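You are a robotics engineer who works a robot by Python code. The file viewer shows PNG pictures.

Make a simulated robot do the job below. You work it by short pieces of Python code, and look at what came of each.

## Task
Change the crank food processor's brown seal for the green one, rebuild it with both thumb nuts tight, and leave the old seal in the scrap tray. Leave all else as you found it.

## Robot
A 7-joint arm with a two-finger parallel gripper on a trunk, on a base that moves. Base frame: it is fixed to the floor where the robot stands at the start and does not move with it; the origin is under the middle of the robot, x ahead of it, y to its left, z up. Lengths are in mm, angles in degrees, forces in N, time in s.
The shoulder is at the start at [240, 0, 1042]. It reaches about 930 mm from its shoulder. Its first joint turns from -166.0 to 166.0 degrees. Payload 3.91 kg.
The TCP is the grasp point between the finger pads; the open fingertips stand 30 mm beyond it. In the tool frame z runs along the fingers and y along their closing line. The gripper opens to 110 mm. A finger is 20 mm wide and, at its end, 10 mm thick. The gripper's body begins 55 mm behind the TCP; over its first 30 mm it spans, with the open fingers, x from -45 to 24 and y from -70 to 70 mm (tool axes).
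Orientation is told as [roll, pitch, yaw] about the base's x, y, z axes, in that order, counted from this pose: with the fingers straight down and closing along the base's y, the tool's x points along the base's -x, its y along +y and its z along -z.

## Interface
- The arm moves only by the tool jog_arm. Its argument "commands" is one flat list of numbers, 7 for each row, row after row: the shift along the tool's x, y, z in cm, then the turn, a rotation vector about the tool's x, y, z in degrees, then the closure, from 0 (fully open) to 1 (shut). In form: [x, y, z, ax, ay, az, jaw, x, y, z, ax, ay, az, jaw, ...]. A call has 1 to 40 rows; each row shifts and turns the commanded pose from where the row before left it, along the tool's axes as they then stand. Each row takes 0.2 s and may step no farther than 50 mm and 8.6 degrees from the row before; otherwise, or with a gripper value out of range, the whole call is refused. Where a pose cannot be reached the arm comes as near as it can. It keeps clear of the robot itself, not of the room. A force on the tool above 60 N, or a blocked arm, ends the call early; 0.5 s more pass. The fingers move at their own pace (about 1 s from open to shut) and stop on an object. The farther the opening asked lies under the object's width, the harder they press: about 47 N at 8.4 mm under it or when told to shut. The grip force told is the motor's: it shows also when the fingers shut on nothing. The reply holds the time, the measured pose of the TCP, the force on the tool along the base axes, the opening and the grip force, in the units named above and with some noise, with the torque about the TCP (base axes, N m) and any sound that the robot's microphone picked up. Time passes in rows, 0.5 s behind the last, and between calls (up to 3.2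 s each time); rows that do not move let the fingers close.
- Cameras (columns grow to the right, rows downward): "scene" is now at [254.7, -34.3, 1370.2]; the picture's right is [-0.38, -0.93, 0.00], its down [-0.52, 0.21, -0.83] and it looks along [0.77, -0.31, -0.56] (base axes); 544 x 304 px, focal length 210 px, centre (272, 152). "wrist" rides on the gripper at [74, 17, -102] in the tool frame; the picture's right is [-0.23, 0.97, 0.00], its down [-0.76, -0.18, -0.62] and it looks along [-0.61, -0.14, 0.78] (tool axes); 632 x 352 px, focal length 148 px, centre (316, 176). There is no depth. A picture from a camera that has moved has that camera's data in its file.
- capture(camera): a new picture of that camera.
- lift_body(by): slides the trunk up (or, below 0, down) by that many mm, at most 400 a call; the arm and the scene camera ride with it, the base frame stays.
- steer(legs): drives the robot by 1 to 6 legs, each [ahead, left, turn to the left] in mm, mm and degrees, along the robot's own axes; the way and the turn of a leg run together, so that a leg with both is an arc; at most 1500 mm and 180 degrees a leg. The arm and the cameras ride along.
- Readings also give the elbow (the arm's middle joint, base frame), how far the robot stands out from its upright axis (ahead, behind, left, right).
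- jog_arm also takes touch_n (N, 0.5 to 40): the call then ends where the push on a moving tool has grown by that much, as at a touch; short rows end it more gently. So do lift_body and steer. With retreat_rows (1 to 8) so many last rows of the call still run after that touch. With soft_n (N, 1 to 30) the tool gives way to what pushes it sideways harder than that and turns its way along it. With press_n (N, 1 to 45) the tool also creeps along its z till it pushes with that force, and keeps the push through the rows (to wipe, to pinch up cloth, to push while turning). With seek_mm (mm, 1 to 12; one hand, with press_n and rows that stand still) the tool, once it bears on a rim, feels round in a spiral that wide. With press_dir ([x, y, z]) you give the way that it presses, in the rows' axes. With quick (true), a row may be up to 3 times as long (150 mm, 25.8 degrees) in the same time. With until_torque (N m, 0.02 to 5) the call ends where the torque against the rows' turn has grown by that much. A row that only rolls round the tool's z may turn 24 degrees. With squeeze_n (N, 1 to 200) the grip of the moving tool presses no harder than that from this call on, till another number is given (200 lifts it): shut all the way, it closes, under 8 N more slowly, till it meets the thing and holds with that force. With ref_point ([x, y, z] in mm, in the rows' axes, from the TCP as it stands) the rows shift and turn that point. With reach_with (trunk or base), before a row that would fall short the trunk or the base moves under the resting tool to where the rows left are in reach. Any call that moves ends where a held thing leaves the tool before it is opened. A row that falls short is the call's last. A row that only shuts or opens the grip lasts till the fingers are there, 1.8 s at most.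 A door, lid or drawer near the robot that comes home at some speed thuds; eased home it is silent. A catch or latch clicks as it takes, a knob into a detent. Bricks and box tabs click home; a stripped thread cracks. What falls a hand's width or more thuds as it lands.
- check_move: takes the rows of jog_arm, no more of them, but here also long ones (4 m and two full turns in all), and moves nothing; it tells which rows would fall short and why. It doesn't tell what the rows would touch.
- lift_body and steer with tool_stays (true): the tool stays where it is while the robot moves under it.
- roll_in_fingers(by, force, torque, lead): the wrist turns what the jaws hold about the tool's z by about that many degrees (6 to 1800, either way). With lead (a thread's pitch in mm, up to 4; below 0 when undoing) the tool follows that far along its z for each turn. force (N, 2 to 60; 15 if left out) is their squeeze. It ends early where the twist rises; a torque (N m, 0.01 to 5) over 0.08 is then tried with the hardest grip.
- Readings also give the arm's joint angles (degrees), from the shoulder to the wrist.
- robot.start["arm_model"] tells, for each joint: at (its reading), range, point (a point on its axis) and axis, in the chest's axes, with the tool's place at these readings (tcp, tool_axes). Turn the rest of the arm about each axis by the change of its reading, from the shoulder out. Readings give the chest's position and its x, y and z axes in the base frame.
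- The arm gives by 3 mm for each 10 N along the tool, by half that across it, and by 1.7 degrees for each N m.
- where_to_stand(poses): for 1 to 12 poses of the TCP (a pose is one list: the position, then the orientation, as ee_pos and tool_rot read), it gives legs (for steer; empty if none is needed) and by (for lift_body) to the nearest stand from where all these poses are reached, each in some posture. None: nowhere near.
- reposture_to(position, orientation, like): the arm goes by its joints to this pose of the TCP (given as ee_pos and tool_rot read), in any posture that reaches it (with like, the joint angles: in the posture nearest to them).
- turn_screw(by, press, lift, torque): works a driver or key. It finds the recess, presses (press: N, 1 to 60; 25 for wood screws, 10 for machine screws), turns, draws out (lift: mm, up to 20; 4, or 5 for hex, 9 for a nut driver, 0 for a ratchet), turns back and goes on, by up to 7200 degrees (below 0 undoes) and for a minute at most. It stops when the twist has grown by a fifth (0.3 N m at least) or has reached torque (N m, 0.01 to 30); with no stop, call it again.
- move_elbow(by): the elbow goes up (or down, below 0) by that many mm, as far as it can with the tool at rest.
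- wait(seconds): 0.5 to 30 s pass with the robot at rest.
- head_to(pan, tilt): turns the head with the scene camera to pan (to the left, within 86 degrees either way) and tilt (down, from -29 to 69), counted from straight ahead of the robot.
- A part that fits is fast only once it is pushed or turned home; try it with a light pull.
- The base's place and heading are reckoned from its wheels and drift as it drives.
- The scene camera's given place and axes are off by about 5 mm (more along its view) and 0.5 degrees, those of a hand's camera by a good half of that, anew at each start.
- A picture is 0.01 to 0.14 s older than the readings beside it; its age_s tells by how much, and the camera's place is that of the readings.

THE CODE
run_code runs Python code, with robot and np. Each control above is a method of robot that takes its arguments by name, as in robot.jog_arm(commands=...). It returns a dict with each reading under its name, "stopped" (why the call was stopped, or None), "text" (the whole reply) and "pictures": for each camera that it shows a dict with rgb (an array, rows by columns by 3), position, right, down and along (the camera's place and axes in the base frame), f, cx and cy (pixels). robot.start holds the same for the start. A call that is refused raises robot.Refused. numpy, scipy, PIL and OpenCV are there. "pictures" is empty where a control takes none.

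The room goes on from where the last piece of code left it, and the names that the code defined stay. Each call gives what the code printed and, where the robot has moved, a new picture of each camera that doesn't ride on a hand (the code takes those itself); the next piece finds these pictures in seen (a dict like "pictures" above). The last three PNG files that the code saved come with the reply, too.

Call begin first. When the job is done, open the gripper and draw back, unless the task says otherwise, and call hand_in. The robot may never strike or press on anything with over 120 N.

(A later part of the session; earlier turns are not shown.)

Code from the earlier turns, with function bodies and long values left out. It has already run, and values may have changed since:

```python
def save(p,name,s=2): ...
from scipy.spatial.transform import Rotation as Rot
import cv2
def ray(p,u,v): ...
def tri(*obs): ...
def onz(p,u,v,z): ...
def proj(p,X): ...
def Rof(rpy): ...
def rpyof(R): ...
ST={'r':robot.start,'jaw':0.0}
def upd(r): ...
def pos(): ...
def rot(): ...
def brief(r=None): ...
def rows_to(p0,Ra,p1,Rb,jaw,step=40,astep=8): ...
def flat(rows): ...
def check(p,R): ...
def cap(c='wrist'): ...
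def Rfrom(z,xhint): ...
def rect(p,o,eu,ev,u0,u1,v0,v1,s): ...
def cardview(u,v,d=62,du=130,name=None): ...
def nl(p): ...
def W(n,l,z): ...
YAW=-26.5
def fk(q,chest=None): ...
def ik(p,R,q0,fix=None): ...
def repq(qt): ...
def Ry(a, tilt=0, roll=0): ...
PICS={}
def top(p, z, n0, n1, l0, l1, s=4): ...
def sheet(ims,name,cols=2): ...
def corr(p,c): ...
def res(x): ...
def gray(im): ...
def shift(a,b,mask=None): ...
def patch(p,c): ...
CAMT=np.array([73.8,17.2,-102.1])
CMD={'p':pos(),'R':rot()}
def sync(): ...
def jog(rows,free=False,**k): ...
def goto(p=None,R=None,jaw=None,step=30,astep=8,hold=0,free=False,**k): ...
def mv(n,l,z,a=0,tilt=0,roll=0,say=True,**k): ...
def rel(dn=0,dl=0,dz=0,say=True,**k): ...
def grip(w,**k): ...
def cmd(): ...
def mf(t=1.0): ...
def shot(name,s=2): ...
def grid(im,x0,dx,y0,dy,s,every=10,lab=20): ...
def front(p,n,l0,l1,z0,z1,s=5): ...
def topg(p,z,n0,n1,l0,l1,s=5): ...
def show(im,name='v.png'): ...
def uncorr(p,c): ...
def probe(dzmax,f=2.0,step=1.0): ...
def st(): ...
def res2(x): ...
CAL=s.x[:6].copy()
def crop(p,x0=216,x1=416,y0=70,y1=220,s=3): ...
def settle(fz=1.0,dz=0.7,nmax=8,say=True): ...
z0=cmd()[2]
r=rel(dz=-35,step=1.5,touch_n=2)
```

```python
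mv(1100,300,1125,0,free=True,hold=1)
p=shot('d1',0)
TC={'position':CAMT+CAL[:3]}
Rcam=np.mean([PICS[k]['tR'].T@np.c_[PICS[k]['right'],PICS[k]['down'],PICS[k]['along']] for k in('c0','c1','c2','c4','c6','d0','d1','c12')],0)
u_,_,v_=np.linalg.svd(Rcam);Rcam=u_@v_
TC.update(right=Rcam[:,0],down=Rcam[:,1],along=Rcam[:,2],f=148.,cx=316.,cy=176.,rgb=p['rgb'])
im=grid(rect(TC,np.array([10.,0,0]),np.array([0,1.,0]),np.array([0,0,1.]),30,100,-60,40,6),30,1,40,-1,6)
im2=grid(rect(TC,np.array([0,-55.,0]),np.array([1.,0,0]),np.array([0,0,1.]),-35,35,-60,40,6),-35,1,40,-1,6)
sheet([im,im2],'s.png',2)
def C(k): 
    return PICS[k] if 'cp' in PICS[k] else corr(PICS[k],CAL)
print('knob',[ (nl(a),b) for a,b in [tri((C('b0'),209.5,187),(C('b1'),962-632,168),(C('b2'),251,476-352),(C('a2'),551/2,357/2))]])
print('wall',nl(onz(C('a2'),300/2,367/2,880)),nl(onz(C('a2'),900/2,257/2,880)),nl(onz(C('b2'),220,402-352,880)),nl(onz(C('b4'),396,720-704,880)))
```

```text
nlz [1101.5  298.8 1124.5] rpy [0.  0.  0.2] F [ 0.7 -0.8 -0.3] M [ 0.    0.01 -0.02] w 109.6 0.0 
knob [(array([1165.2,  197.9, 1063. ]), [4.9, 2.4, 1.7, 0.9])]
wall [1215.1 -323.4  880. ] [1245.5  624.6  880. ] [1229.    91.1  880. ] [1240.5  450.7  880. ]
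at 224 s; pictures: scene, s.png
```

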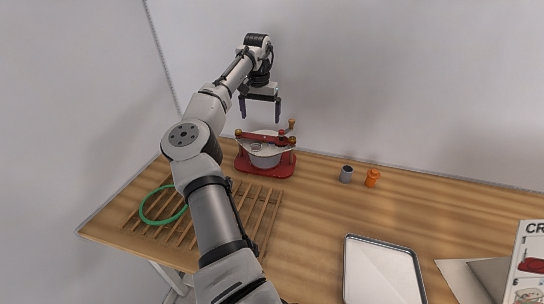

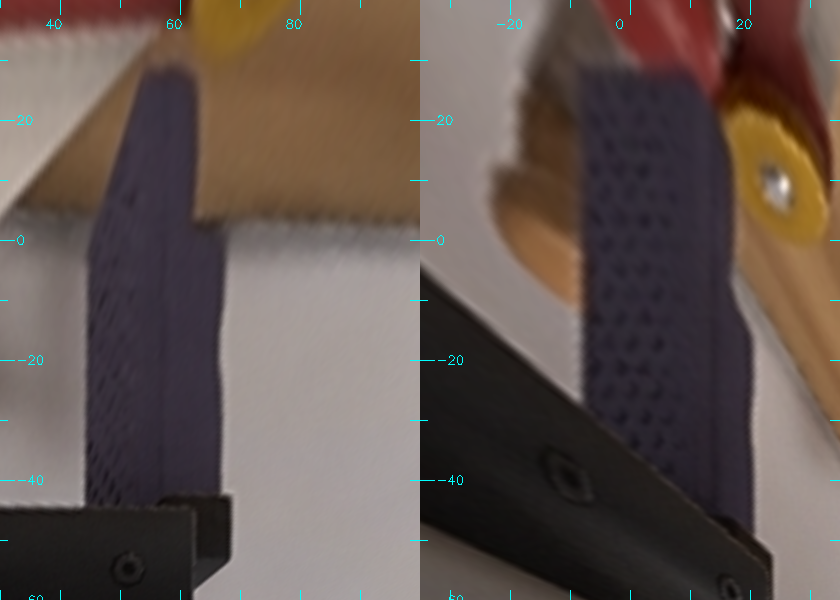

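```python
NL=np.array([1109.6,393.4]);NR=np.array([1116.7,184.5])
def J(w): return float(np.clip(1-w/110,0,1))
mv(*NL,1110,-30,free=True,jaw=J(42));mv(*NL,1065,-30,free=True,hold=2);p1=shot('e0',0)
mv(*NL,1045.5,-30,step=3,touch_n=3,hold=1);p=shot('e1',0)
def toolplane(p,zt,h=40,s=7):
    T=dict(TC);T['rgb']=p['rgb']
    im=rect(T,np.array([0,0,zt]),np.array([0,-1.,0]),np.array([-1.,0,0]),-h,h,-h,h,s)
    im=grid(im,h,-1,-h,1,s,5,10);c=int(h*s);cv2.drawMarker(im,(c,c),(0,255,0),cv2.MARKER_CROSS,12,1);return im
sheet([topg(p1,1026,1070,1150,353,433,7),topg(p,1026,1070,1150,353,433,7),toolplane(p,1045.5-1026)],'s.png',3)
```

```text
nlz [1110.4  392.1 1109.4] rpy [  0.1   0.1 -30.2] F [ 1.  -0.3  0.2] M [ 0.04 -0.    0.  ] w 53.7 0.0 
nlz [1108.7  393.  1066.2] rpy [  0.1   0.2 -30. ] Fm [-0.6  0.4 -0.1] M [0.04 0.01 0.03] w 41.6 0.0 
nlz [1110.4  392.2 1047.2] rpy [  0.1   0.2 -30. ] F [0.6 0.5 0.7] M [ 0.   -0.01 -0.01] w 41.6 0.1
at 228 s; pictures: scene, s.png
```

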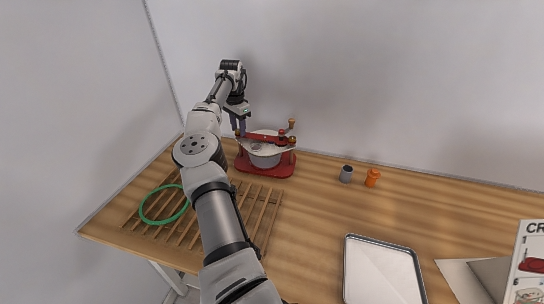

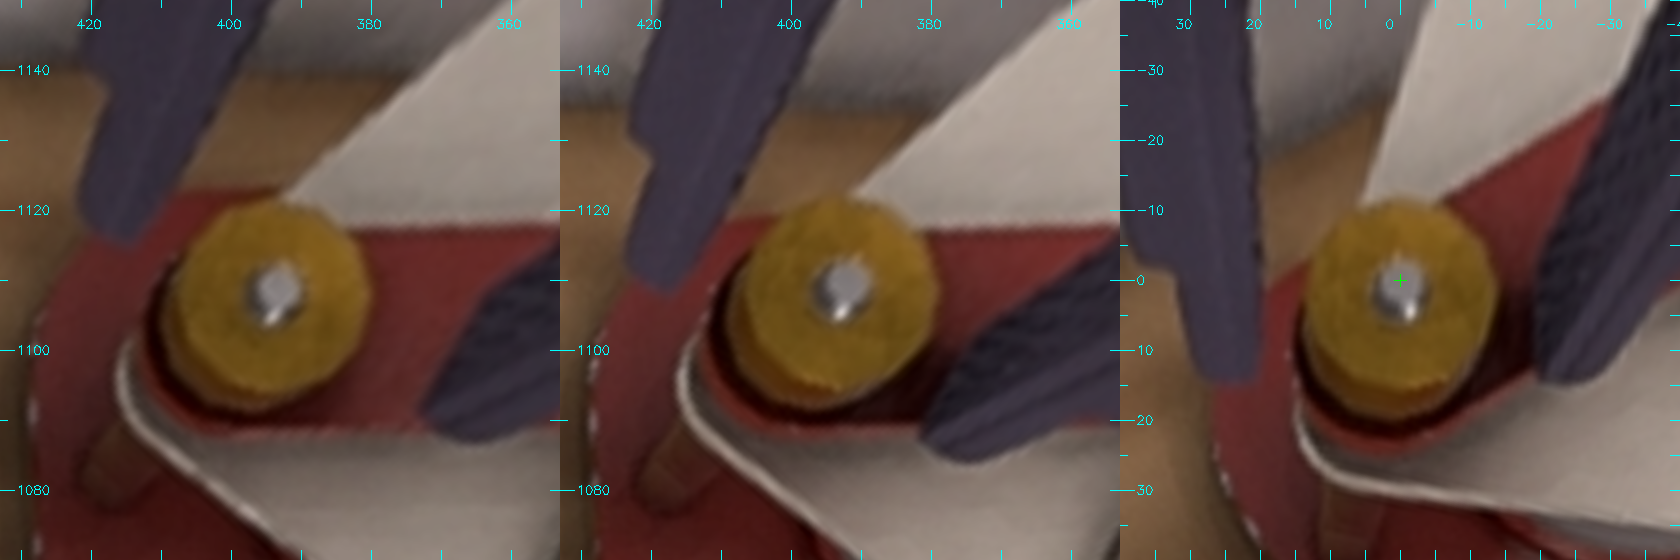

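```python
mv(1109.0,393.2,1045.5,-30,hold=1,say=False)
grip(0,squeeze_n=40);print(mf())
shot('e2',0)
for i in range(4):
    r=jog([[0,0,0,0,0,-2.5,1]]*2+[[0]*6+[1]]*2);st()
shot('e3',0)
sheet([topg(PICS[k],1026,1040,1160,270,430,4) for k in('e2','e3')],'s.png',2)
```

```text
nlz [1110.5  394.2 1045. ] rpy [  0.1   0.  -30.1] Fm [0.6 1.3 0.2] M [-0.04  0.    0.  ] w 26.7 37.0 
[4.1 3.9 0.4]
nlz [1110.5  394.2 1045. ] rpy [  0.2   0.  -25.3] Fm [4.1 3.4 0. ] M [-0.03 -0.   -0.07] w 26.7 37.1 
nlz [1110.5  394.3 1045. ] rpy [  0.3  -0.1 -20.2] Fm [4.5 3.1 0.5] M [-0.05 -0.   -0.1 ] w 26.7 36.7 
nlz [1110.5  394.3 1045. ] rpy [  0.3  -0.2 -15.3] Fm [4.2 4.  0.7] M [-0.05 -0.   -0.1 ] w 26.7 36.3 
nlz [1110.5  394.4 1045. ] rpy [  0.3  -0.4 -10.4] Fm [4.4 3.8 0.8] M [ 0.03  0.   -0.07] w 26.7 36.5
at 235 s; pictures: scene, s.png
```

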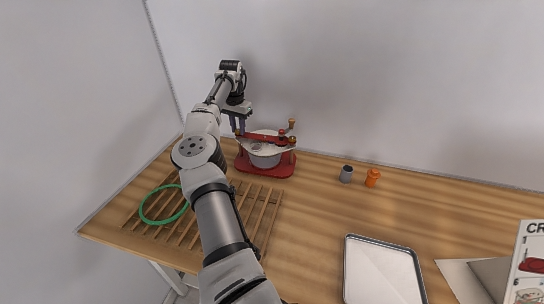

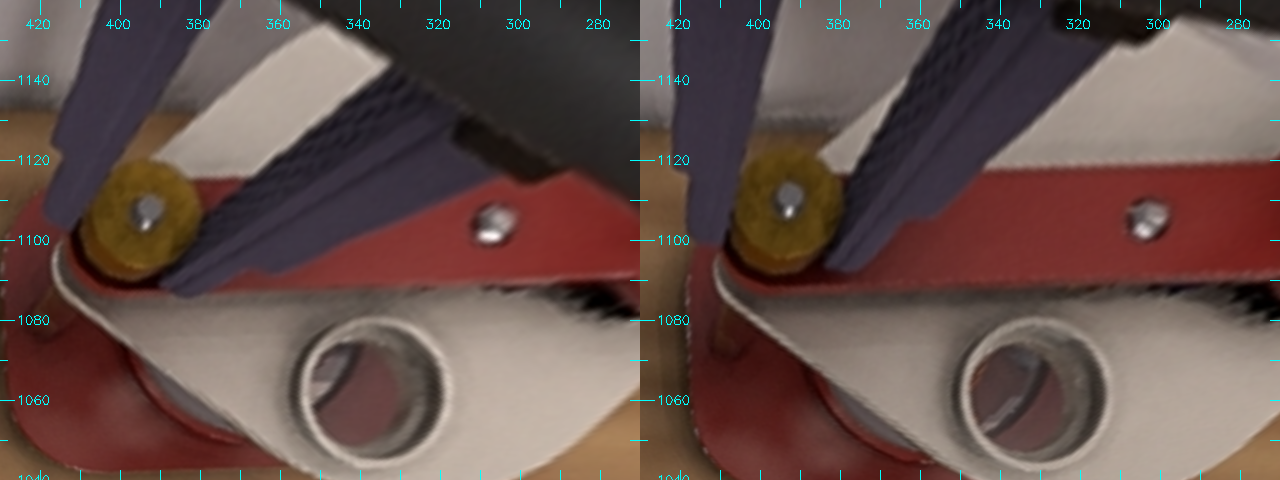

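```python
rel(0.7,0.6,0,hold=3)
for i in range(5):
    r=jog([[0,0,0,0,0,-7,1]]*2+[[0]*6+[1]]*3);st()
print(ST['r']['text'])
```

```text
nlz [1110.5  394.4 1045. ] rpy [  0.3  -0.4 -10.4] Fm [0.3 2.9 0.5] M [-0.04 -0.02 -0.04] w 26.7 36.7 
nlz [1110.5  394.7 1045. ] rpy [ 0.3 -0.3  3.8] Fm [0.2 2.9 0.5] M [ 0.2   0.07 -0.04] w 26.7 36.9 
nlz [1110.8  393.8 1046.3] rpy [ 0.1 -0.3 17.8] Fm [-0.9  3.  -0.3] M [ 0.25  0.1  -0.04] w 26.7 36.9 
nlz [1110.7  394.  1046.3] rpy [ 0.1 -0.2 32. ] Fm [-0.7  2.8  0.1] M [ 0.18  0.04 -0.02] w 26.7 36.2 
nlz [1110.7  394.1 1046.4] rpy [ 0.  -0.2 45.8] Fm [-0.6  5.3  0.2] M [ 0.01  0.02 -0.02] w 26.7 36.7 
nlz [1110.5  394.1 1046.5] rpy [ 0.1 -0.4 60.3] Fm [-1.1  4.9  0.3] M [ 0.06  0.02 -0.05] w 26.7 36.6 
time_s: 241.0
ee_pos: [1169.7, -142.8, 1046.5]
tool_rot: [0.1, -0.4, 33.8]
ft_force: [0.5, 4.8, 0.4]
mean force: [1.21, 4.83, 0.27]
moment: [0.06, -0.01, -0.05]
grip_width: 26.7
finger_force: 36.6
joint angles: [-46.6, 95.0, 82.6, 39.2, -87.1, -98.3, -52.6]
elbow: [819.4, -62.8, 1200.5]
joints allow a turn about the tool's z of: [220.0, -120.0]
trunk travel left (down, up): [-677.0, 5.0]
robot x, y, heading: [255.3, -45.1, -26.0]
stands out: [921.0, 340.0, 366.0, 340.0]
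chest position: [382.1, -109.3, 1163.6]
chest axes: [[0.8975, -0.4411, 0.0001], [0.4411, 0.8975, -0.0004], [0.0001, 0.0004, 1.0]]
head pan, tilt: [15.1, 40.0]
at 241 s; pictures: scene
```

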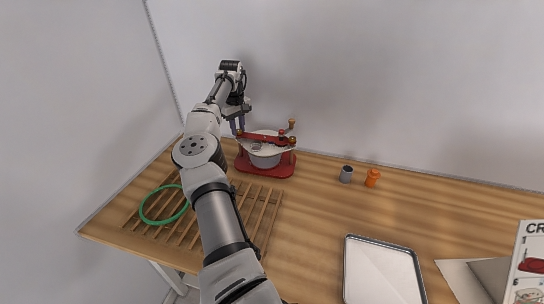

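```python
def cyaw(): return (rpyof(CMD['R'])[2]-YAW+180)%360-180
def rollrows(da,j,mx=24):
    n=int(np.ceil(abs(da)/mx-1e-9));return [[0,0,0,0,0,-da/n,j]]*n if n else []
def fm(r): return nl(np.array(r['mean force']))
def undo_stroke(a0,a1,dz,w=35,sq=20,mx=24):
    j=J(w)
    jog([[0]*6+[j]]+rollrows(a0-cyaw(),j,mx)+[[0]*6+[j]]*2)
    r=jog([[0]*6+[1]],squeeze_n=sq)
    r=jog(rollrows(a1-a0,1,mx)+[[0]*6+[1]]*4);f1=fm(r);wd=r['grip_width'];mz=r['moment'][2]
    if r['stopped']: st();return 'stop'
    r=rel(dz=1.6,hold=4,say=False);f2=fm(r)
    snd=[l for l in r['text'].split('\n') if 'heard' in l]
    print(cmd(),'F',f1,'pull',f2[2],'w',wd,'Mz',mz,snd)
    if f2[2]>-1.0:
        r=rel(dz=1.5,hold=4,say=False);f3=fm(r);print('  more',f3)
        if f3[2]>-1.2: return 'free'
        rel(dz=-1.5,say=False)
    rel(dz=-1.6+dz,say=False)
    return 'on'
rel(-0.1,0.6,0,hold=3)
shot('g0',0)
for i in range(3):
    s_=undo_stroke(-60,60,0.4)
    if s_!='on':break
print(s_);shot('g1',0)
sheet([toolplane(PICS[k],19.5,25,10) for k in('g0','g1')],'s.png',2)
```

```text
nlz [1110.5  394.1 1046.5] rpy [ 0.1 -0.4 60.3] Fm [-1.3  3.4  0.1] M [ 0.07 -0.02 -0.03] w 26.7 36.4 
[1109.6  394.4 1047.1] F [-0.6  2.1  0.2] pull -2.7 w 27.3 Mz 0.0 []
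[1109.6  394.4 1047.5] F [-0.4  2.9  0.4] pull -1.2 w 27.1 Mz -0.04 []
[1109.6  394.4 1047.9] F [-2.6  1.   2.1] pull -1.7 w 27.4 Mz -0.02 []
on
at 264 s; pictures: scene, s.png
```

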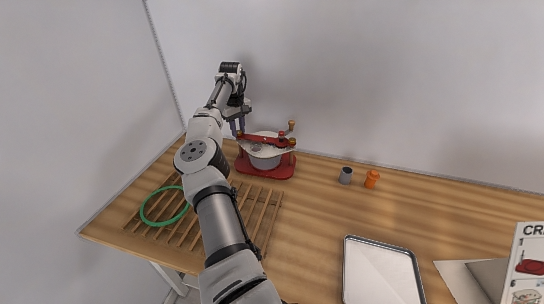

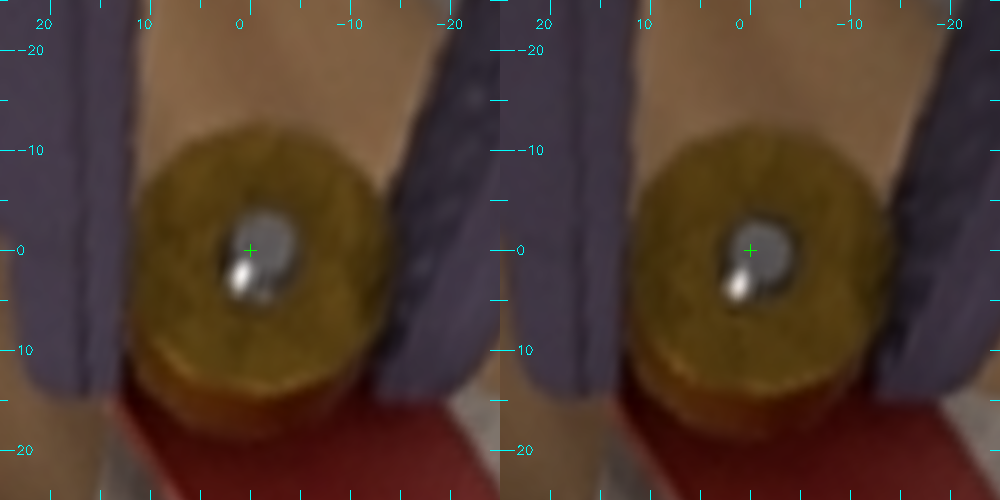

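```python
nL_turn=90+360
rel(-0.1,0.3,0,say=False)
for i in range(9):
    s_=undo_stroke(-60,60,0.43);nL_turn+=120
    if s_!='on':break
print(s_,nL_turn);shot('g2',0)
sheet([toolplane(PICS[k],19.5,25,10) for k in('g0','g2')],'s.png',2)
```

```text
[1109.5  394.7 1048.3] F [-0.8  0.9 -0. ] pull -2.1 w 27.5 Mz 0.06 []
[1109.5  394.7 1048.7] F [-3.  -0.7  0.4] pull -1.8 w 27.0 Mz -0.02 []
[1109.5  394.7 1049.2] F [-3.1 -1.5 -0.1] pull -3.4 w 27.1 Mz -0.02 []
[1109.5  394.7 1049.6] F [-3.5 -1.4  1.6] pull -5.1 w 27.0 Mz -0.02 []
[1109.5  394.7 1050. ] F [0.2 2.1 1.7] pull 2.6 w 26.8 Mz -0.03 []
  more [-0.3  0.3 -0.2]
free 1050
at 302 s; pictures: scene, s.png
```

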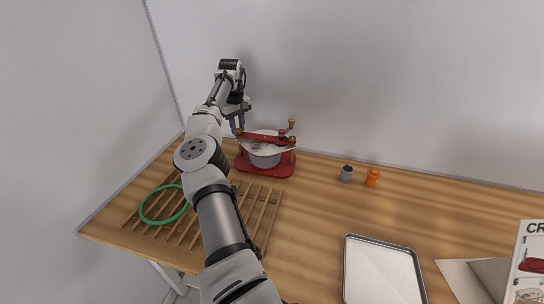

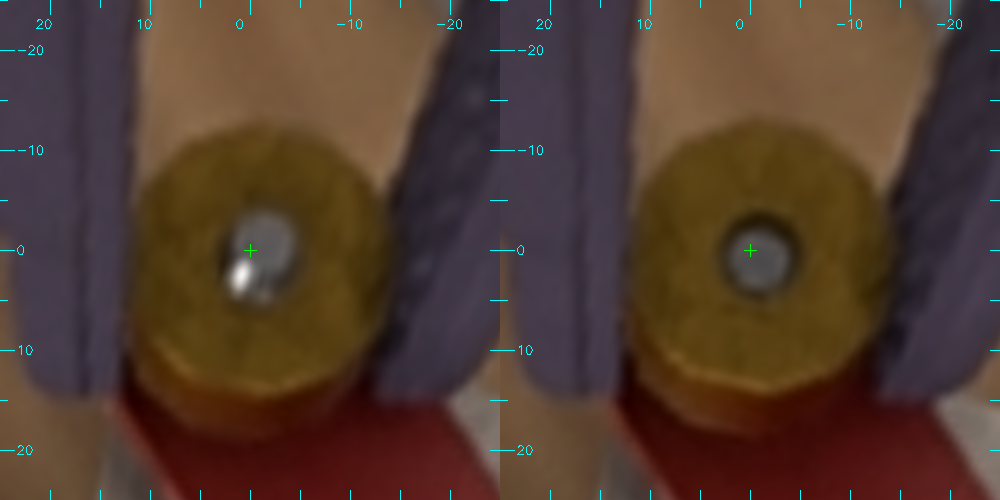

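```python
print(cmd());st()
for i in range(4):
    r=rel(dz=1,hold=4)
    if fm(r)[2]<-3.5: break
shot('g3',0)
sheet([toolplane(PICS[k],19.5,25,10) for k in('g2','g3')],'s.png',2)
```

```text
[1109.5  394.7 1051.5]
nlz [1109.7  392.7 1049. ] rpy [ 0.  -0.1 60. ] Fm [-0.3  0.3 -0.2] M [-0.01 -0.   -0.03] w 26.8 18.5 
nlz [1109.8  392.8 1049. ] rpy [ 0.1  0.1 60. ] Fm [-4.1 -0.6 -8.1] M [-0.    0.1  -0.04] w 26.8 18.9
at 303 s; pictures: scene, s.png
```

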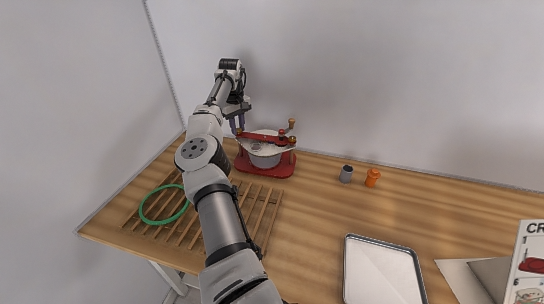

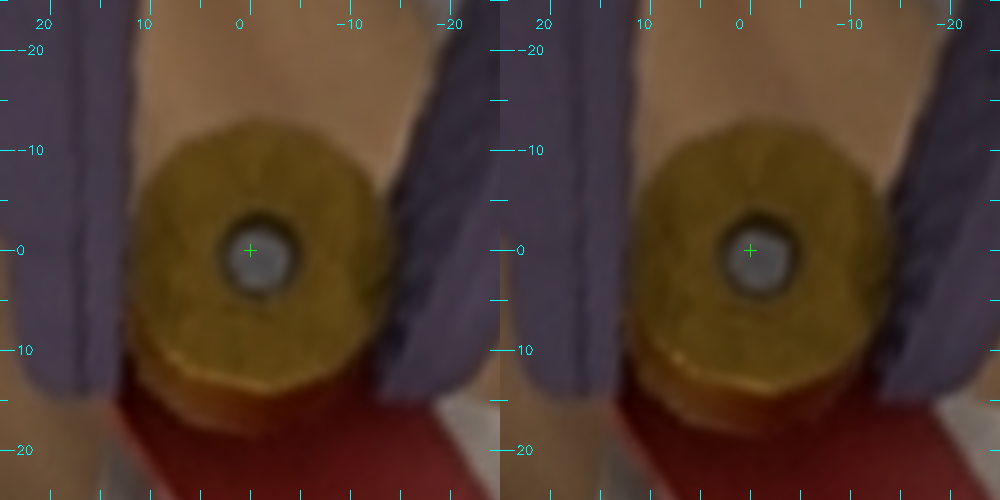

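```python
def jog(rows,free=False,**k):
    r=upd(robot.jog_arm(commands=flat(rows),**k)); ST['jaw']=rows[-1][6]
    p0=CMD['p'].copy();Rr=CMD['R'].copy();p=p0.copy()
    for w in rows:
        p=p+Rr@np.array(w[:3])*10;Rr=Rr@Rot.from_rotvec(w[3:6],degrees=True).as_matrix()
    if r['stopped'] and "row's line" in r['text'] and np.allclose(Rr,CMD['R'],atol=0.01) and np.linalg.norm(p-p0)>0.5 and not any(x in k for x in('press_n','soft_n','ref_point','retreat_rows')):
        d=(p-p0)/np.linalg.norm(p-p0);CMD['p']=p0+d*((pos()-p0)@d)
    elif r['stopped'] or 'out of reach' in r['text'] or any(x in k for x in('press_n','soft_n','ref_point')): sync()
    else:
        CMD['p']=p;CMD['R']=Rr
        if free:
            CMD['p']=CMD['p']+0.25*(pos()-CMD['p'])
            CMD['R']=Rot.from_rotvec(0.25*Rot.from_matrix(rot()@CMD['R'].T).as_rotvec()).as_matrix()@CMD['R']
    return r
def heard(r): return [l for l in r['text'].split('\n') if 'heard' in l]
def undo_stroke(a0,a1,dz,w=35,sq=20,mx=24):
    j=J(w)
    jog([[0]*6+[j]]+rollrows(a0-cyaw(),j,mx)+[[0]*6+[j]]*2)
    r=jog([[0]*6+[1]],squeeze_n=sq);h=heard(r)
    r=jog(rollrows(a1-a0,1,mx)+[[0]*6+[1]]*4);f1=fm(r);wd=r['grip_width'];mz=r['moment'][2];zm=pos()[2];h+=heard(r)
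    if r['stopped']: st();return 'stop'
    z0=cmd()[2];fs=[]
    for i in range(5):
        r=rel(dz=1.4,hold=3,say=False);fs.append(fm(r)[2]);h+=heard(r)
        if fs[-1]<-2.5: break
    print(z0,zm,'F',f1,'pull',[float(x) for x in fs],'w',wd,'Mz',mz,h or '')
    if fs[-1]>=-2.5: return 'free'
    rel(dz=z0-cmd()[2]+dz,say=False)
    return 'on'
rel(dz=1049.3-cmd()[2],hold=3)
for i in range(9):
    s_=undo_stroke(-60,60,0.42);nL_turn+=120
    if s_!='on':break
print(s_,nL_turn);shot('g4',0)
sheet([toolplane(PICS[k],19.5,25,10) for k in('g0','g4')],'s.png',2)
```

```text
nlz [1109.8  392.7 1049. ] rpy [-0.2 -0.1 59.8] Fm [-0.2  0.3  0. ] M [-0.03  0.03 -0.03] w 26.8 18.2 
1049.3 1049.8 F [-2.2 -0.5 -0.1] pull [-5.0] w 27.0 Mz 0.0 
1049.7 1051.2 F [-3.1 -0.8  0.1] pull [-2.0, -3.4] w 27.0 Mz -0.01 
1050.2 1047.5 F [0.1 0.4 0.1] pull [-6.4] w 27.1 Mz 0.01 
1050.6 1052.8 F [-0.2  0.8  4.2] pull [2.9, 0.1, -0.3, -0.6, -0.4] w 27.0 Mz 0.01 
free 1530
at 338 s; pictures: scene, s.png
```

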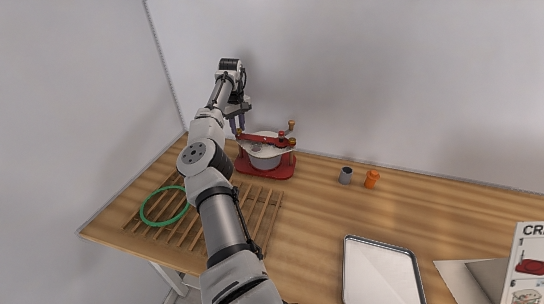

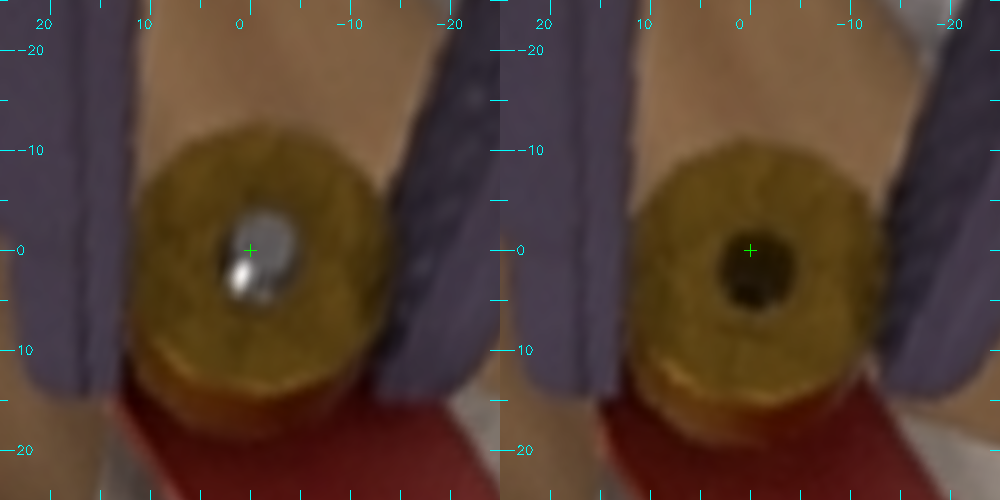

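```python
r=rel(dz=6,step=1.5,touch_n=4,hold=2);shot('g5',0)
r=rel(dz=14,step=2,touch_n=4,hold=2);shot('g6',0)
sheet([toolplane(PICS[k],21.5,30,8) for k in('g5','g6')],'s.png',2)
```

```text
nlz [1109.   394.3 1063.8] rpy [-0.1 -0.3 59.7] Fm [ 0.  -0.2 -0.2] M [-0.   -0.01 -0.01] w 27.0 18.0 
nlz [1110.8  394.2 1078.1] rpy [-0.1 -0.3 59.7] Fm [ 0.2 -0.2 -0.2] M [-0.04  0.02  0.01] w 27.0 18.3
at 341 s; pictures: scene, s.png
```

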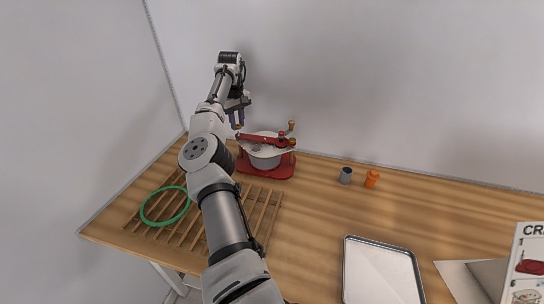

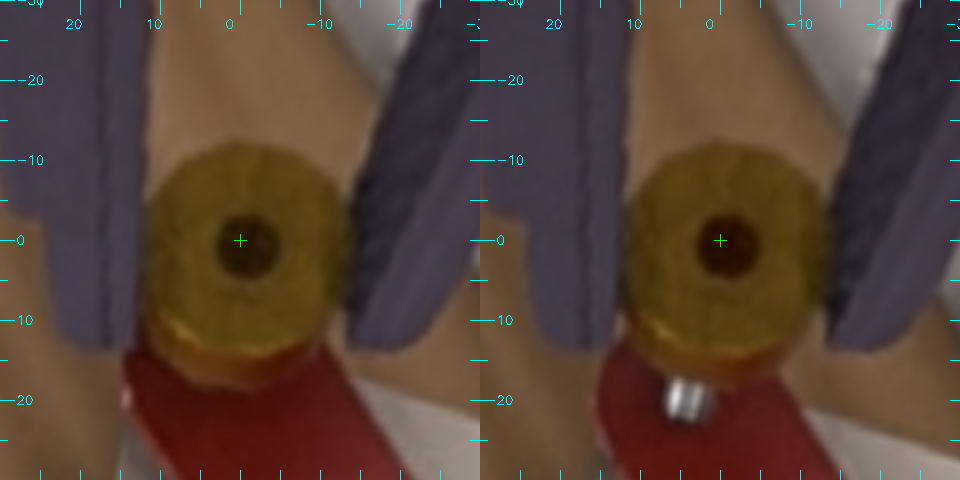

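```python
NLcmd=cmd()[:2].copy()
mv(1060,394,1130,60,free=True);mv(1010,-100,1130,0,free=True)
mv(1010,-100,930,0,free=True,hold=2)
r=rel(dz=-22,step=1.5,touch_n=2)
if r['stopped'] and settle():
    NUTL_PARK=cmd().copy();shot('g7',0);grip(42);rel(dz=30,step=10);shot('g8',0);rel(dz=190)
    mv(*NR,1130,75,free=True,jaw=J(36));mv(*NR,1075,75,free=True,hold=2);p=shot('h0',0)
    sheet([crop(PICS['g8']),topg(p,1026,1070,1190,140,260,5)],'s.png',2)
```

```text
nlz [1060.6  393.5 1129.3] rpy [-0.1 -0.3 59.7] F [-0.4 -0.1 -0.5] M [ 0.02 -0.02  0.  ] w 27.0 17.6 
nlz [1010.6  -99.8 1129. ] rpy [ 0.  -0.2  0.2] F [ 0.2  0.1 -0.6] M [-0.02  0.02  0.02] w 27.0 18.1 
nlz [1010.5 -100.8  929.6] rpy [-0.1 -0.2  0.2] Fm [ 0.5 -0.1 -1. ] M [-0.03 -0.03 -0.02] w 27.0 18.3 
nlz [1011.9 -100.1  916. ] rpy [-0.1 -0.2  0.2] F [-0.8 -0.3  0.4] M [ 0.01 -0.   -0.01] w 27.0 17.9 ["stopped in row 12: the force on the tool changed by as much as was asked; the commanded pose now lies on the row's line, as far along as the tool got"]
  [1010.1 -100.2  915.3] [ 0.  -0.6  0.2]
  [1010.1 -100.2  914.6] [-0.1 -0.   2.3]
nlz [1012.  -100.2  914.4] rpy [ 0.  -0.2  0.2] Fm [ 0.1 -0.2  1.7] M [ 0.01  0.04 -0.01] w 41.9 0.0 
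nlz [1010.8  -99.5  944.8] rpy [-0.1 -0.2  0.2] F [ 0.2 -0.2 -0.8] M [0.05 0.   0.04] w 41.9 0.1 
nlz [1010.2 -100.8 1133.1] rpy [-0.1 -0.2  0.2] F [-0.2 -1.3 -0.3] M [-0.    0.01 -0.01] w 41.9 0.1 
nlz [1117.2  183.3 1128.9] rpy [ 0.   0.2 74.8] F [-0.4 -0.9 -0.3] M [ 0.02 -0.02  0.  ] w 36.2 0.0 
nlz [1116.9  183.2 1074.3] rpy [-0.1  0.1 74.7] Fm [-0.4 -0.3 -1. ] M [-0.01 -0.02 -0.01] w 36.2 0.0
at 362 s; pictures: scene, s.png
```

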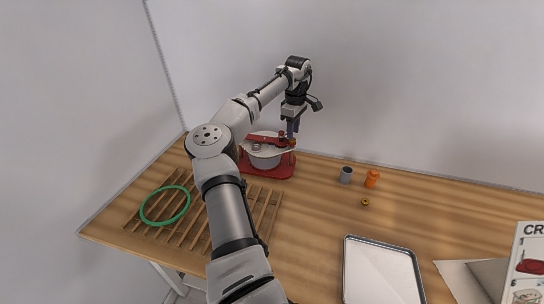

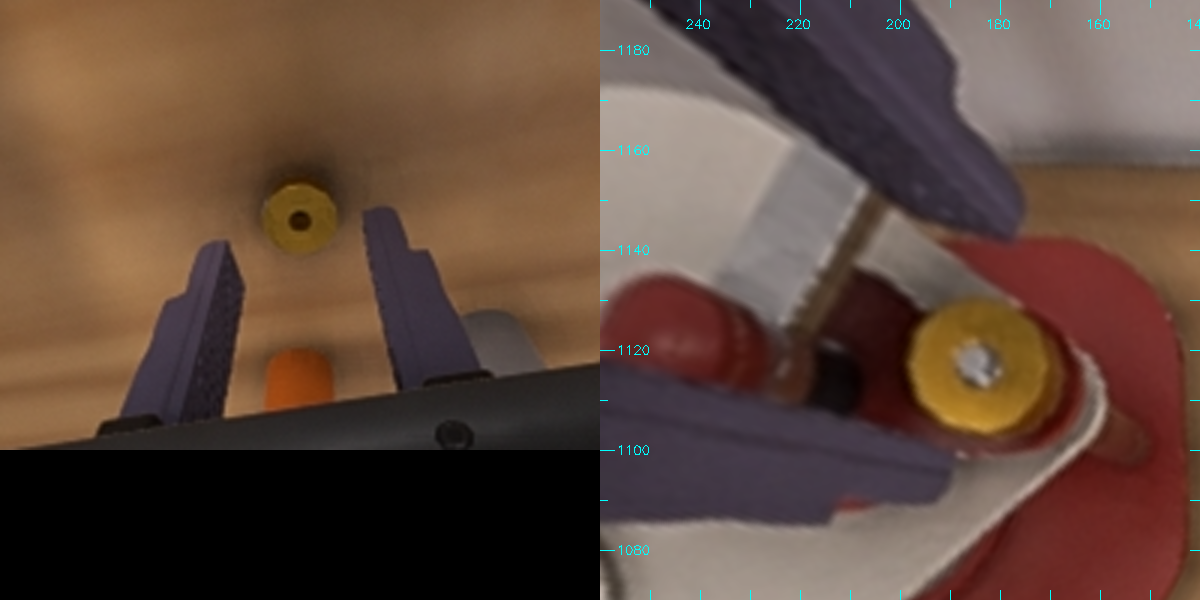

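```python
mv(1116.8,184.7,1045.5,75,step=3,touch_n=3,hold=1,jaw=J(35));shot('h1',0)
jog(rollrows(-30,J(35),8)+[[0]*6+[J(35)]]);st();shot('h2',0)
grip(0,squeeze_n=40);print(mf())
shot('h3',0)
sheet([crop(PICS[k]) for k in('h1','h2')],'s.png',2)
```

```text
nlz [1117.2  185.8 1045.6] rpy [ 0.   0.2 75.3] F [-0.4 -0.2  0. ] M [0.   0.01 0.  ] w 35.0 0.0 
nlz [1116.7  183.8 1046.1] rpy [-0.2  0.  45. ] F [ 0.4 -0.5 -0.4] M [-0.   -0.02 -0.02] w 35.0 0.1 
nlz [1116.8  184.1 1046.2] rpy [-0.2  0.  45. ] Fm [ 0.3 -0.  -0.2] M [ 0.02 -0.04  0.03] w 26.2 36.2 
[ 0.   0.2 -0.1]
at 368 s; pictures: scene, s.png
```

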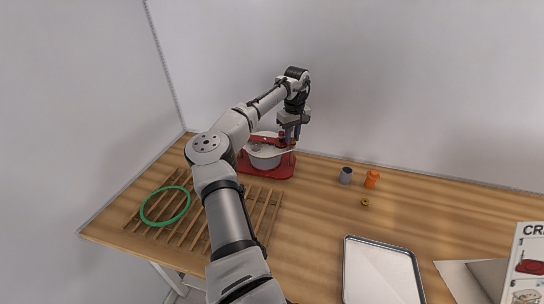

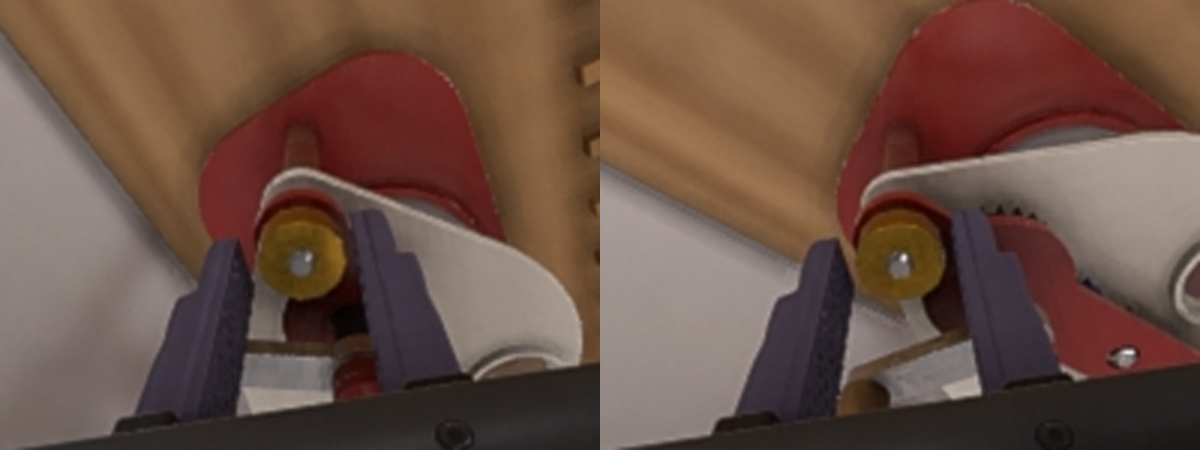

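```python
for i in range(4):
    r=jog([[0,0,0,0,0,-5,1]]*3+[[0]*6+[1]]*3);st()
shot('h4',0)
grip(35);shot('h5',0)
sheet([crop(PICS[k],196,436,70,230) for k in('h4','h5')],'s.png',2)
nR_turn=60
```

```text
nlz [1116.2  185.5 1046.2] rpy [-0.3  0.  60.1] Fm [-0.6  0.4  0.4] M [ 0.   -0.01 -0.04] w 26.5 36.5 
nlz [1115.9  185.6 1046.2] rpy [-0.2  0.  75.1] Fm [-0.6 -0.1 -0. ] M [-0.04 -0.08  0.  ] w 26.5 36.0 
nlz [1115.6  185.7 1046.3] rpy [-0.2  0.  90.1] Fm [-5.  -0.6 -0. ] M [-0.02 -0.05 -0.03] w 26.5 36.2 
nlz [1116.5  185.7 1045.7] rpy [ -0.2   0.  105. ] Fm [-4.1 -0.8 -0.1] M [ 0.01 -0.03 -0.02] w 26.5 36.4 
nlz [1116.3  185.5 1049.7] rpy [ -0.2   0.  105.1] Fm [-0.4 -0.1  0.2] M [-0.01 -0.    0.  ] w 35.1 0.1
at 375 s; pictures: scene, s.png
```

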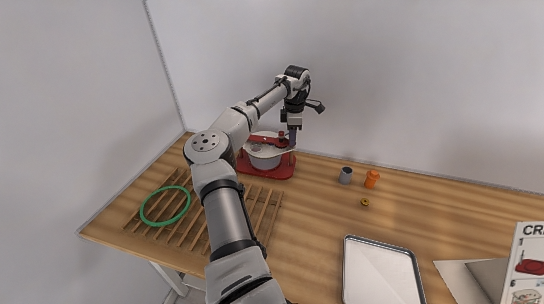

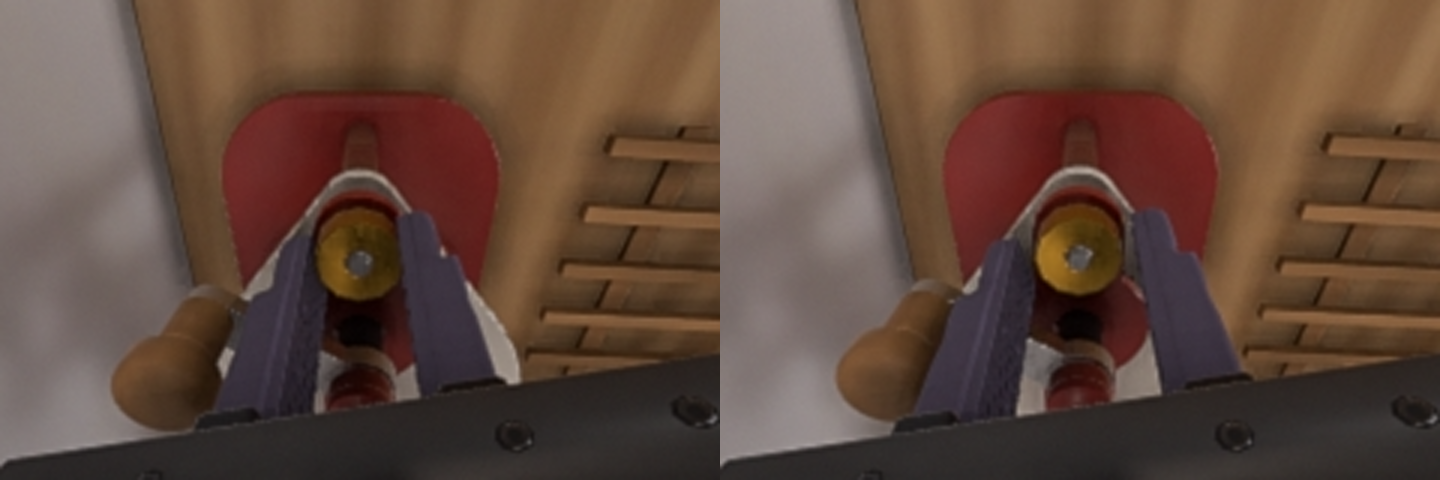

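```python
print(ST['r']['text']);print(cmd())
for i in range(3):
    r=jog([[0]*6+[J(35)]]*2);st();print(r['chest position'],r['trunk travel left (down, up)'],r['joint angles'])
```

```text
time_s: 375.2
ee_pos: [1081.8, -332.1, 1049.7]
tool_rot: [-0.2, 0.0, 78.6]
ft_force: [0.1, 0.0, -0.1]
mean force: [-0.34, 0.11, 0.17]
moment: [-0.01, 0.0, 0.0]
grip_width: 35.1
finger_force: 0.1
joint angles: [-43.3, 95.3, 84.3, 66.6, -92.6, -97.1, -128.5]
elbow: [822.9, -81.4, 1205.8]
joints allow a turn about the tool's z of: [300.0, -40.0]
trunk travel left (down, up): [-685.0, -3.0]
robot x, y, heading: [255.3, -45.1, -26.0]
stands out: [926.0, 340.0, 340.0, 340.0]
chest position: [381.3, -107.7, 1170.0]
chest axes: [[0.8974, -0.4411, 0.0001], [0.4411, 0.8974, 0.0], [-0.0001, 0.0, 1.0]]
head pan, tilt: [15.1, 40.0]
[1116.8  184.7 1045.5]
nlz [1116.8  186.1 1046.9] rpy [ -0.2   0.1 105.1] Fm [ 0.3 -0.   0.1] M [ 0.02 -0.06 -0.01] w 35.1 0.1 
[381.4, -107.8, 1170.0] [-685.0, -3.0] [-43.3, 95.1, 84.4, 66.7, -92.4, -97.0, -128.5]
nlz [1116.8  186.1 1046.9] rpy [ -0.2   0.  105.1] Fm [-0.  -0.1  0.2] M [-0.02 -0.03 -0.02] w 35.1 0.0 
[381.4, -107.8, 1170.0] [-685.0, -3.0] [-43.3, 95.1, 84.4, 66.7, -92.4, -97.0, -128.5]
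nlz [1116.8  186.1 1046.8] rpy [ -0.2   0.  105.1] Fm [-0.4  0.2 -0.3] M [-0.03  0.02 -0.01] w 35.1 0.1 
[381.4, -107.8, 1170.0] [-685.0, -3.0] [-43.3, 95.1, 84.4, 66.7, -92.4, -97.0, -128.5]
at 377 s; pictures: scene
```

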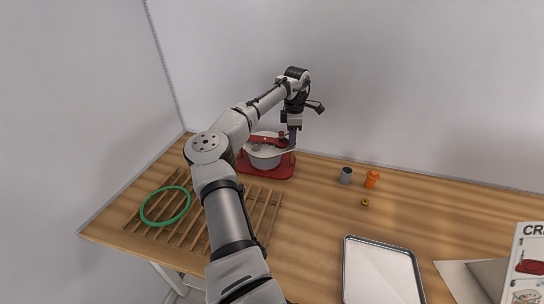

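```python
def chz(): return ST['r']['chest position'][2]
def undo_stroke(a0,a1,dz,w=35,sq=20,mx=24,test=True):
    j=J(w)
    jog([[0]*6+[j]]+rollrows(a0-cyaw(),j,mx)+[[0]*6+[j]]*2);c0=chz();zo=pos()[2]
    r=jog([[0]*6+[1]],squeeze_n=sq);h=heard(r)
    r=jog(rollrows(a1-a0,1,mx)+[[0]*6+[1]]*4);f1=fm(r);wd=r['grip_width'];mz=r['moment'][2];zm=pos()[2];h+=heard(r)
    if r['stopped']: st();return 'stop'
    z0=cmd()[2];fs=[]
    for i in range(5 if test else 0):
        r=rel(dz=1.4,hold=3,say=False);fs.append(fm(r)[2]);h+=heard(r)
        if fs[-1]<-2.5: break
    print(z0,zo,zm,'ch',c0,chz(),'F',f1,'pull',[float(x) for x in fs],'w',wd,'Mz',mz,h or '')
    if test and fs[-1]>=-2.5: return 'free'
    rel(dz=z0-cmd()[2]+dz,say=False)
    return 'on'
rel(-0.3,0,0,say=False)
for i in range(12):
    s_=undo_stroke(45,105,0.2,w=34,mx=15,test=(i%3==2));nR_turn+=60
    if s_!='on':break
print(s_,nR_turn);shot('h6',0)
sheet([crop(PICS[k],196,436,70,230) for k in('h4','h6')],'s.png',2)
```

```text
1045.5 1045.9 1046.3 ch 1170.0 1170.0 F [-4.4 -1.1 -0.2] pull [] w 26.7 Mz -0.04 
1045.7 1046.1 1045.8 ch 1169.7 1169.9 F [-4.3 -0.9 -0. ] pull [] w 26.5 Mz 0.01 
1045.9 1045.6 1045.7 ch 1170.0 1169.8 F [-3.3 -0.4  1.6] pull [-1.9, -3.6] w 26.5 Mz -0.02 
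1046.1 1045.9 1046.9 ch 1169.9 1170.0 F [-4.6 -0.7  0.2] pull [] w 26.8 Mz -0.02 
1046.3 1048.1 1046.8 ch 1169.8 1169.6 F [-3.4 -0.4  2. ] pull [] w 26.7 Mz 0.0 
1046.5 1047.3 1046.3 ch 1169.7 1165.0 F [-3.6 -0.6  0.3] pull [3.4, 0.1, -1.5, -3.5] w 26.5 Mz -0.02 
1046.7 1045.8 1047.6 ch 1164.6 1160.0 F [-2.7 -1.6  2.2] pull [] w 26.7 Mz 0.0 
1046.9 1047.3 1048.1 ch 1158.7 1164.2 F [-3.1  1.8  0.6] pull [] w 26.4 Mz -0.01 
1047.1 1047.8 1046.2 ch 1161.4 1168.5 F [-4.6  0.1 -0.2] pull [-5.4] w 26.8 Mz -0.03 
1047.3 1047.3 1048.0 ch 1168.3 1167.3 F [-4.  -0.6 -0. ] pull [] w 26.5 Mz -0.03 
1047.5 1048.1 1047.9 ch 1166.2 1166.3 F [-3.  -0.4 -0.3] pull [] w 26.7 Mz -0.05 
1047.7 1047.3 1047.8 ch 1164.0 1163.2 F [-3.9 -0.2  2.4] pull [-1.3, -3.7] w 26.4 Mz -0.01 
on 780
at 451 s; pictures: scene, s.png
```

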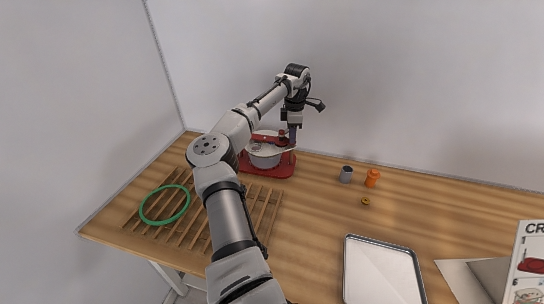

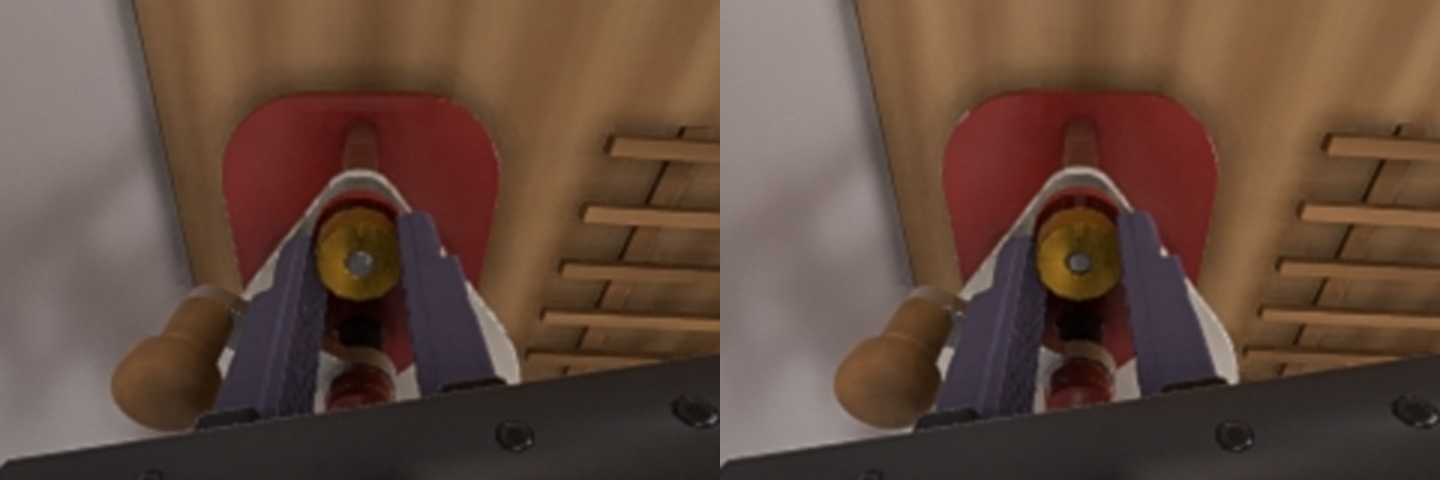

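```python
rel(-0.4,0,0,say=False)
for i in range(16):
    s_=undo_stroke(45,105,0.21,w=34,mx=15);nR_turn+=60
    if s_!='on':break
print(s_,nR_turn);shot('h7',0)
if s_=='free':
    r=rel(dz=6,step=1.5,touch_n=4,hold=2)
shot('h8',0)
sheet([toolplane(PICS[k],19.5,30,8) for k in('h7','h8')],'s.png',2)
```

```text
1047.9 1047.7 1048.1 ch 1165.8 1166.0 F [-2.8 -1.6 -0.4] pull [-1.7, -4.7] w 26.7 Mz -0.04 
1048.1 1048.1 1046.9 ch 1169.9 1169.4 F [ 0.  -1.8  0.1] pull [-2.9] w 26.6 Mz -0.03 
1048.3 1048.7 1049.2 ch 1157.7 1157.5 F [-0.3 -1.2  0. ] pull [-2.4, -5.4] w 26.3 Mz 0.0 
1048.5 1049.1 1048.8 ch 1160.9 1159.0 F [-0.7 -2.9  0.4] pull [-1.9, -3.6] w 26.6 Mz -0.05 
1048.7 1049.5 1049.5 ch 1159.1 1155.8 F [ 0.8 -2.2  0.7] pull [-1.1, -5.2] w 26.5 Mz -0.04 
1049.0 1050.4 1049.0 ch 1161.6 1161.7 F [-0.6 -0.4  0.2] pull [-2.1, -5.0] w 26.6 Mz -0.02 
1049.2 1049.4 1050.0 ch 1153.7 1157.1 F [-1.9 -0.4  2. ] pull [-1.6, -3.2] w 26.4 Mz 0.0 
1049.4 1049.6 1049.0 ch 1156.0 1153.7 F [-1.4 -0.4  0.3] pull [-2.2, -7.1] w 26.2 Mz 0.02 
1049.6 1049.3 1050.3 ch 1151.2 1151.1 F [-0.1 -2.2 -0. ] pull [-2.2, -5.0] w 26.7 Mz 0.02 
1049.8 1049.5 1050.2 ch 1149.9 1153.1 F [-2.5 -0.9  0.1] pull [-1.8, -6.2] w 26.5 Mz -0.01 
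1050.0 1051.5 1051.6 ch 1153.8 1149.8 F [-0.  -1.3  0.3] pull [-2.3, -4.2] w 26.7 Mz 0.0 
1050.2 1050.6 1050.1 ch 1154.8 1154.8 F [-0.3 -0.2 -0.1] pull [-0.3, -0.4, -0.6, -0.5, -0.6] w 26.4 Mz 0.01 
free 1500
nlz [1116.2  186.4 1063.5] rpy [ -0.1   0.  104.8] Fm [-0.2  0.5 -0.7] M [ 0.   -0.03 -0.01] w 26.4 17.2
at 540 s; pictures: scene, s.png
```

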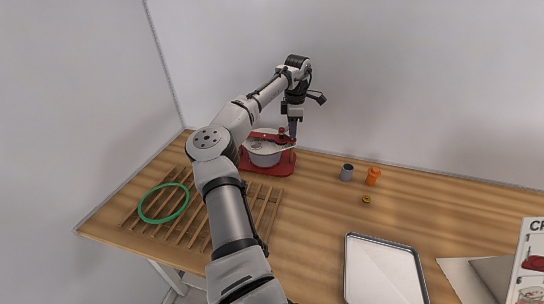

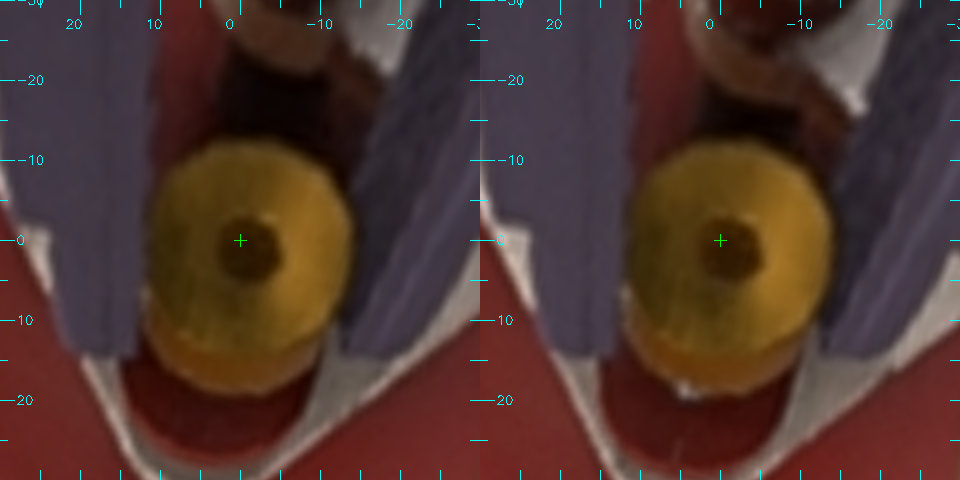

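```python
NRcmd=cmd()[:2].copy();print(NRcmd)
rel(dz=20,step=3,touch_n=4);rel(dz=50)
mv(1040,130,1135,60,free=True);mv(1010,-170,1130,0,free=True)
mv(1010,-170,930,0,free=True,hold=2)
r=rel(dz=-22,step=1.5,touch_n=2)
if r['stopped'] and settle():
    NUTR_PARK=cmd().copy();shot('h9',0);grip(42);rel(dz=30,step=10);shot('h10',0);rel(dz=170)
    mv(880,330,1130,0,free=True,jaw=0,hold=2);p=shot('r0',2)
    print(ST['r']['joint angles'],nl(np.array(ST['r']['elbow'])),chz())
```

```text
[1116.1  184.7]
nlz [1117.2  185.1 1084. ] rpy [ -0.1   0.  104.9] F [ 0.  -0.1 -0.8] M [-0.04  0.   -0.01] w 26.4 16.7 
nlz [1116.6  186.1 1134.3] rpy [ -0.1   0.  104.8] F [ 0.6  0.2 -0.2] M [-0.03  0.05 -0.04] w 26.4 17.4 
nlz [1040.1  130.  1134.8] rpy [-0.2 -0.2 60. ] F [0.1 0.8 0.3] M [-0.01  0.   -0.02] w 26.4 17.5 
nlz [1011.  -169.5 1131.2] rpy [ 0.1 -0.2  0.2] F [-0.6  0.3  0.7] M [-0.02  0.01  0.  ] w 26.4 16.9 
nlz [1010.9 -169.2  929.4] rpy [ 0.1 -0.2  0.3] Fm [ 0.3  0.1 -1.7] M [ 0.04 -0.    0.02] w 26.4 17.1 
nlz [1009.6 -168.8  913.5] rpy [ 0.1 -0.2  0.3] F [ 0.4  0.6 -1.3] M [-0.   -0.02 -0.03] w 26.4 17.3 ["stopped in row 14: the force on the tool changed by as much as was asked; the commanded pose now lies on the row's line, as far along as the tool got"]
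  [1010.2 -169.8  912.8] [0.1 0.2 0. ]
  [1010.2 -169.8  912.1] [0.5 0.  2.4]
nlz [1011.  -168.6  912.2] rpy [-0.1  0.2  0.3] Fm [0.4 0.2 1.6] M [-0.   -0.02  0.01] w 41.4 0.0 
nlz [1011.1 -168.8  941.3] rpy [-0.1  0.2  0.3] F [0.1 0.5 0. ] M [-0.01 -0.03 -0.03] w 41.4 0.1 
nlz [1009.9 -170.6 1112.2] rpy [-0.1  0.2  0.2] F [0.3 1.  0.4] M [0.03 0.04 0.03] w 41.4 0.1 
nlz [ 881.3  330.5 1130.2] rpy [-0.1  0.   0.2] Fm [-0.2  0.1  0.1] M [-0.    0.05  0.03] w 109.7 0.0 
[-87.3, 103.8, 75.1, 104.2, -107.4, -100.5, -20.1] [ 539.   419.9 1260.9] 1163.9
at 563 s; pictures: scene, r0.png
```

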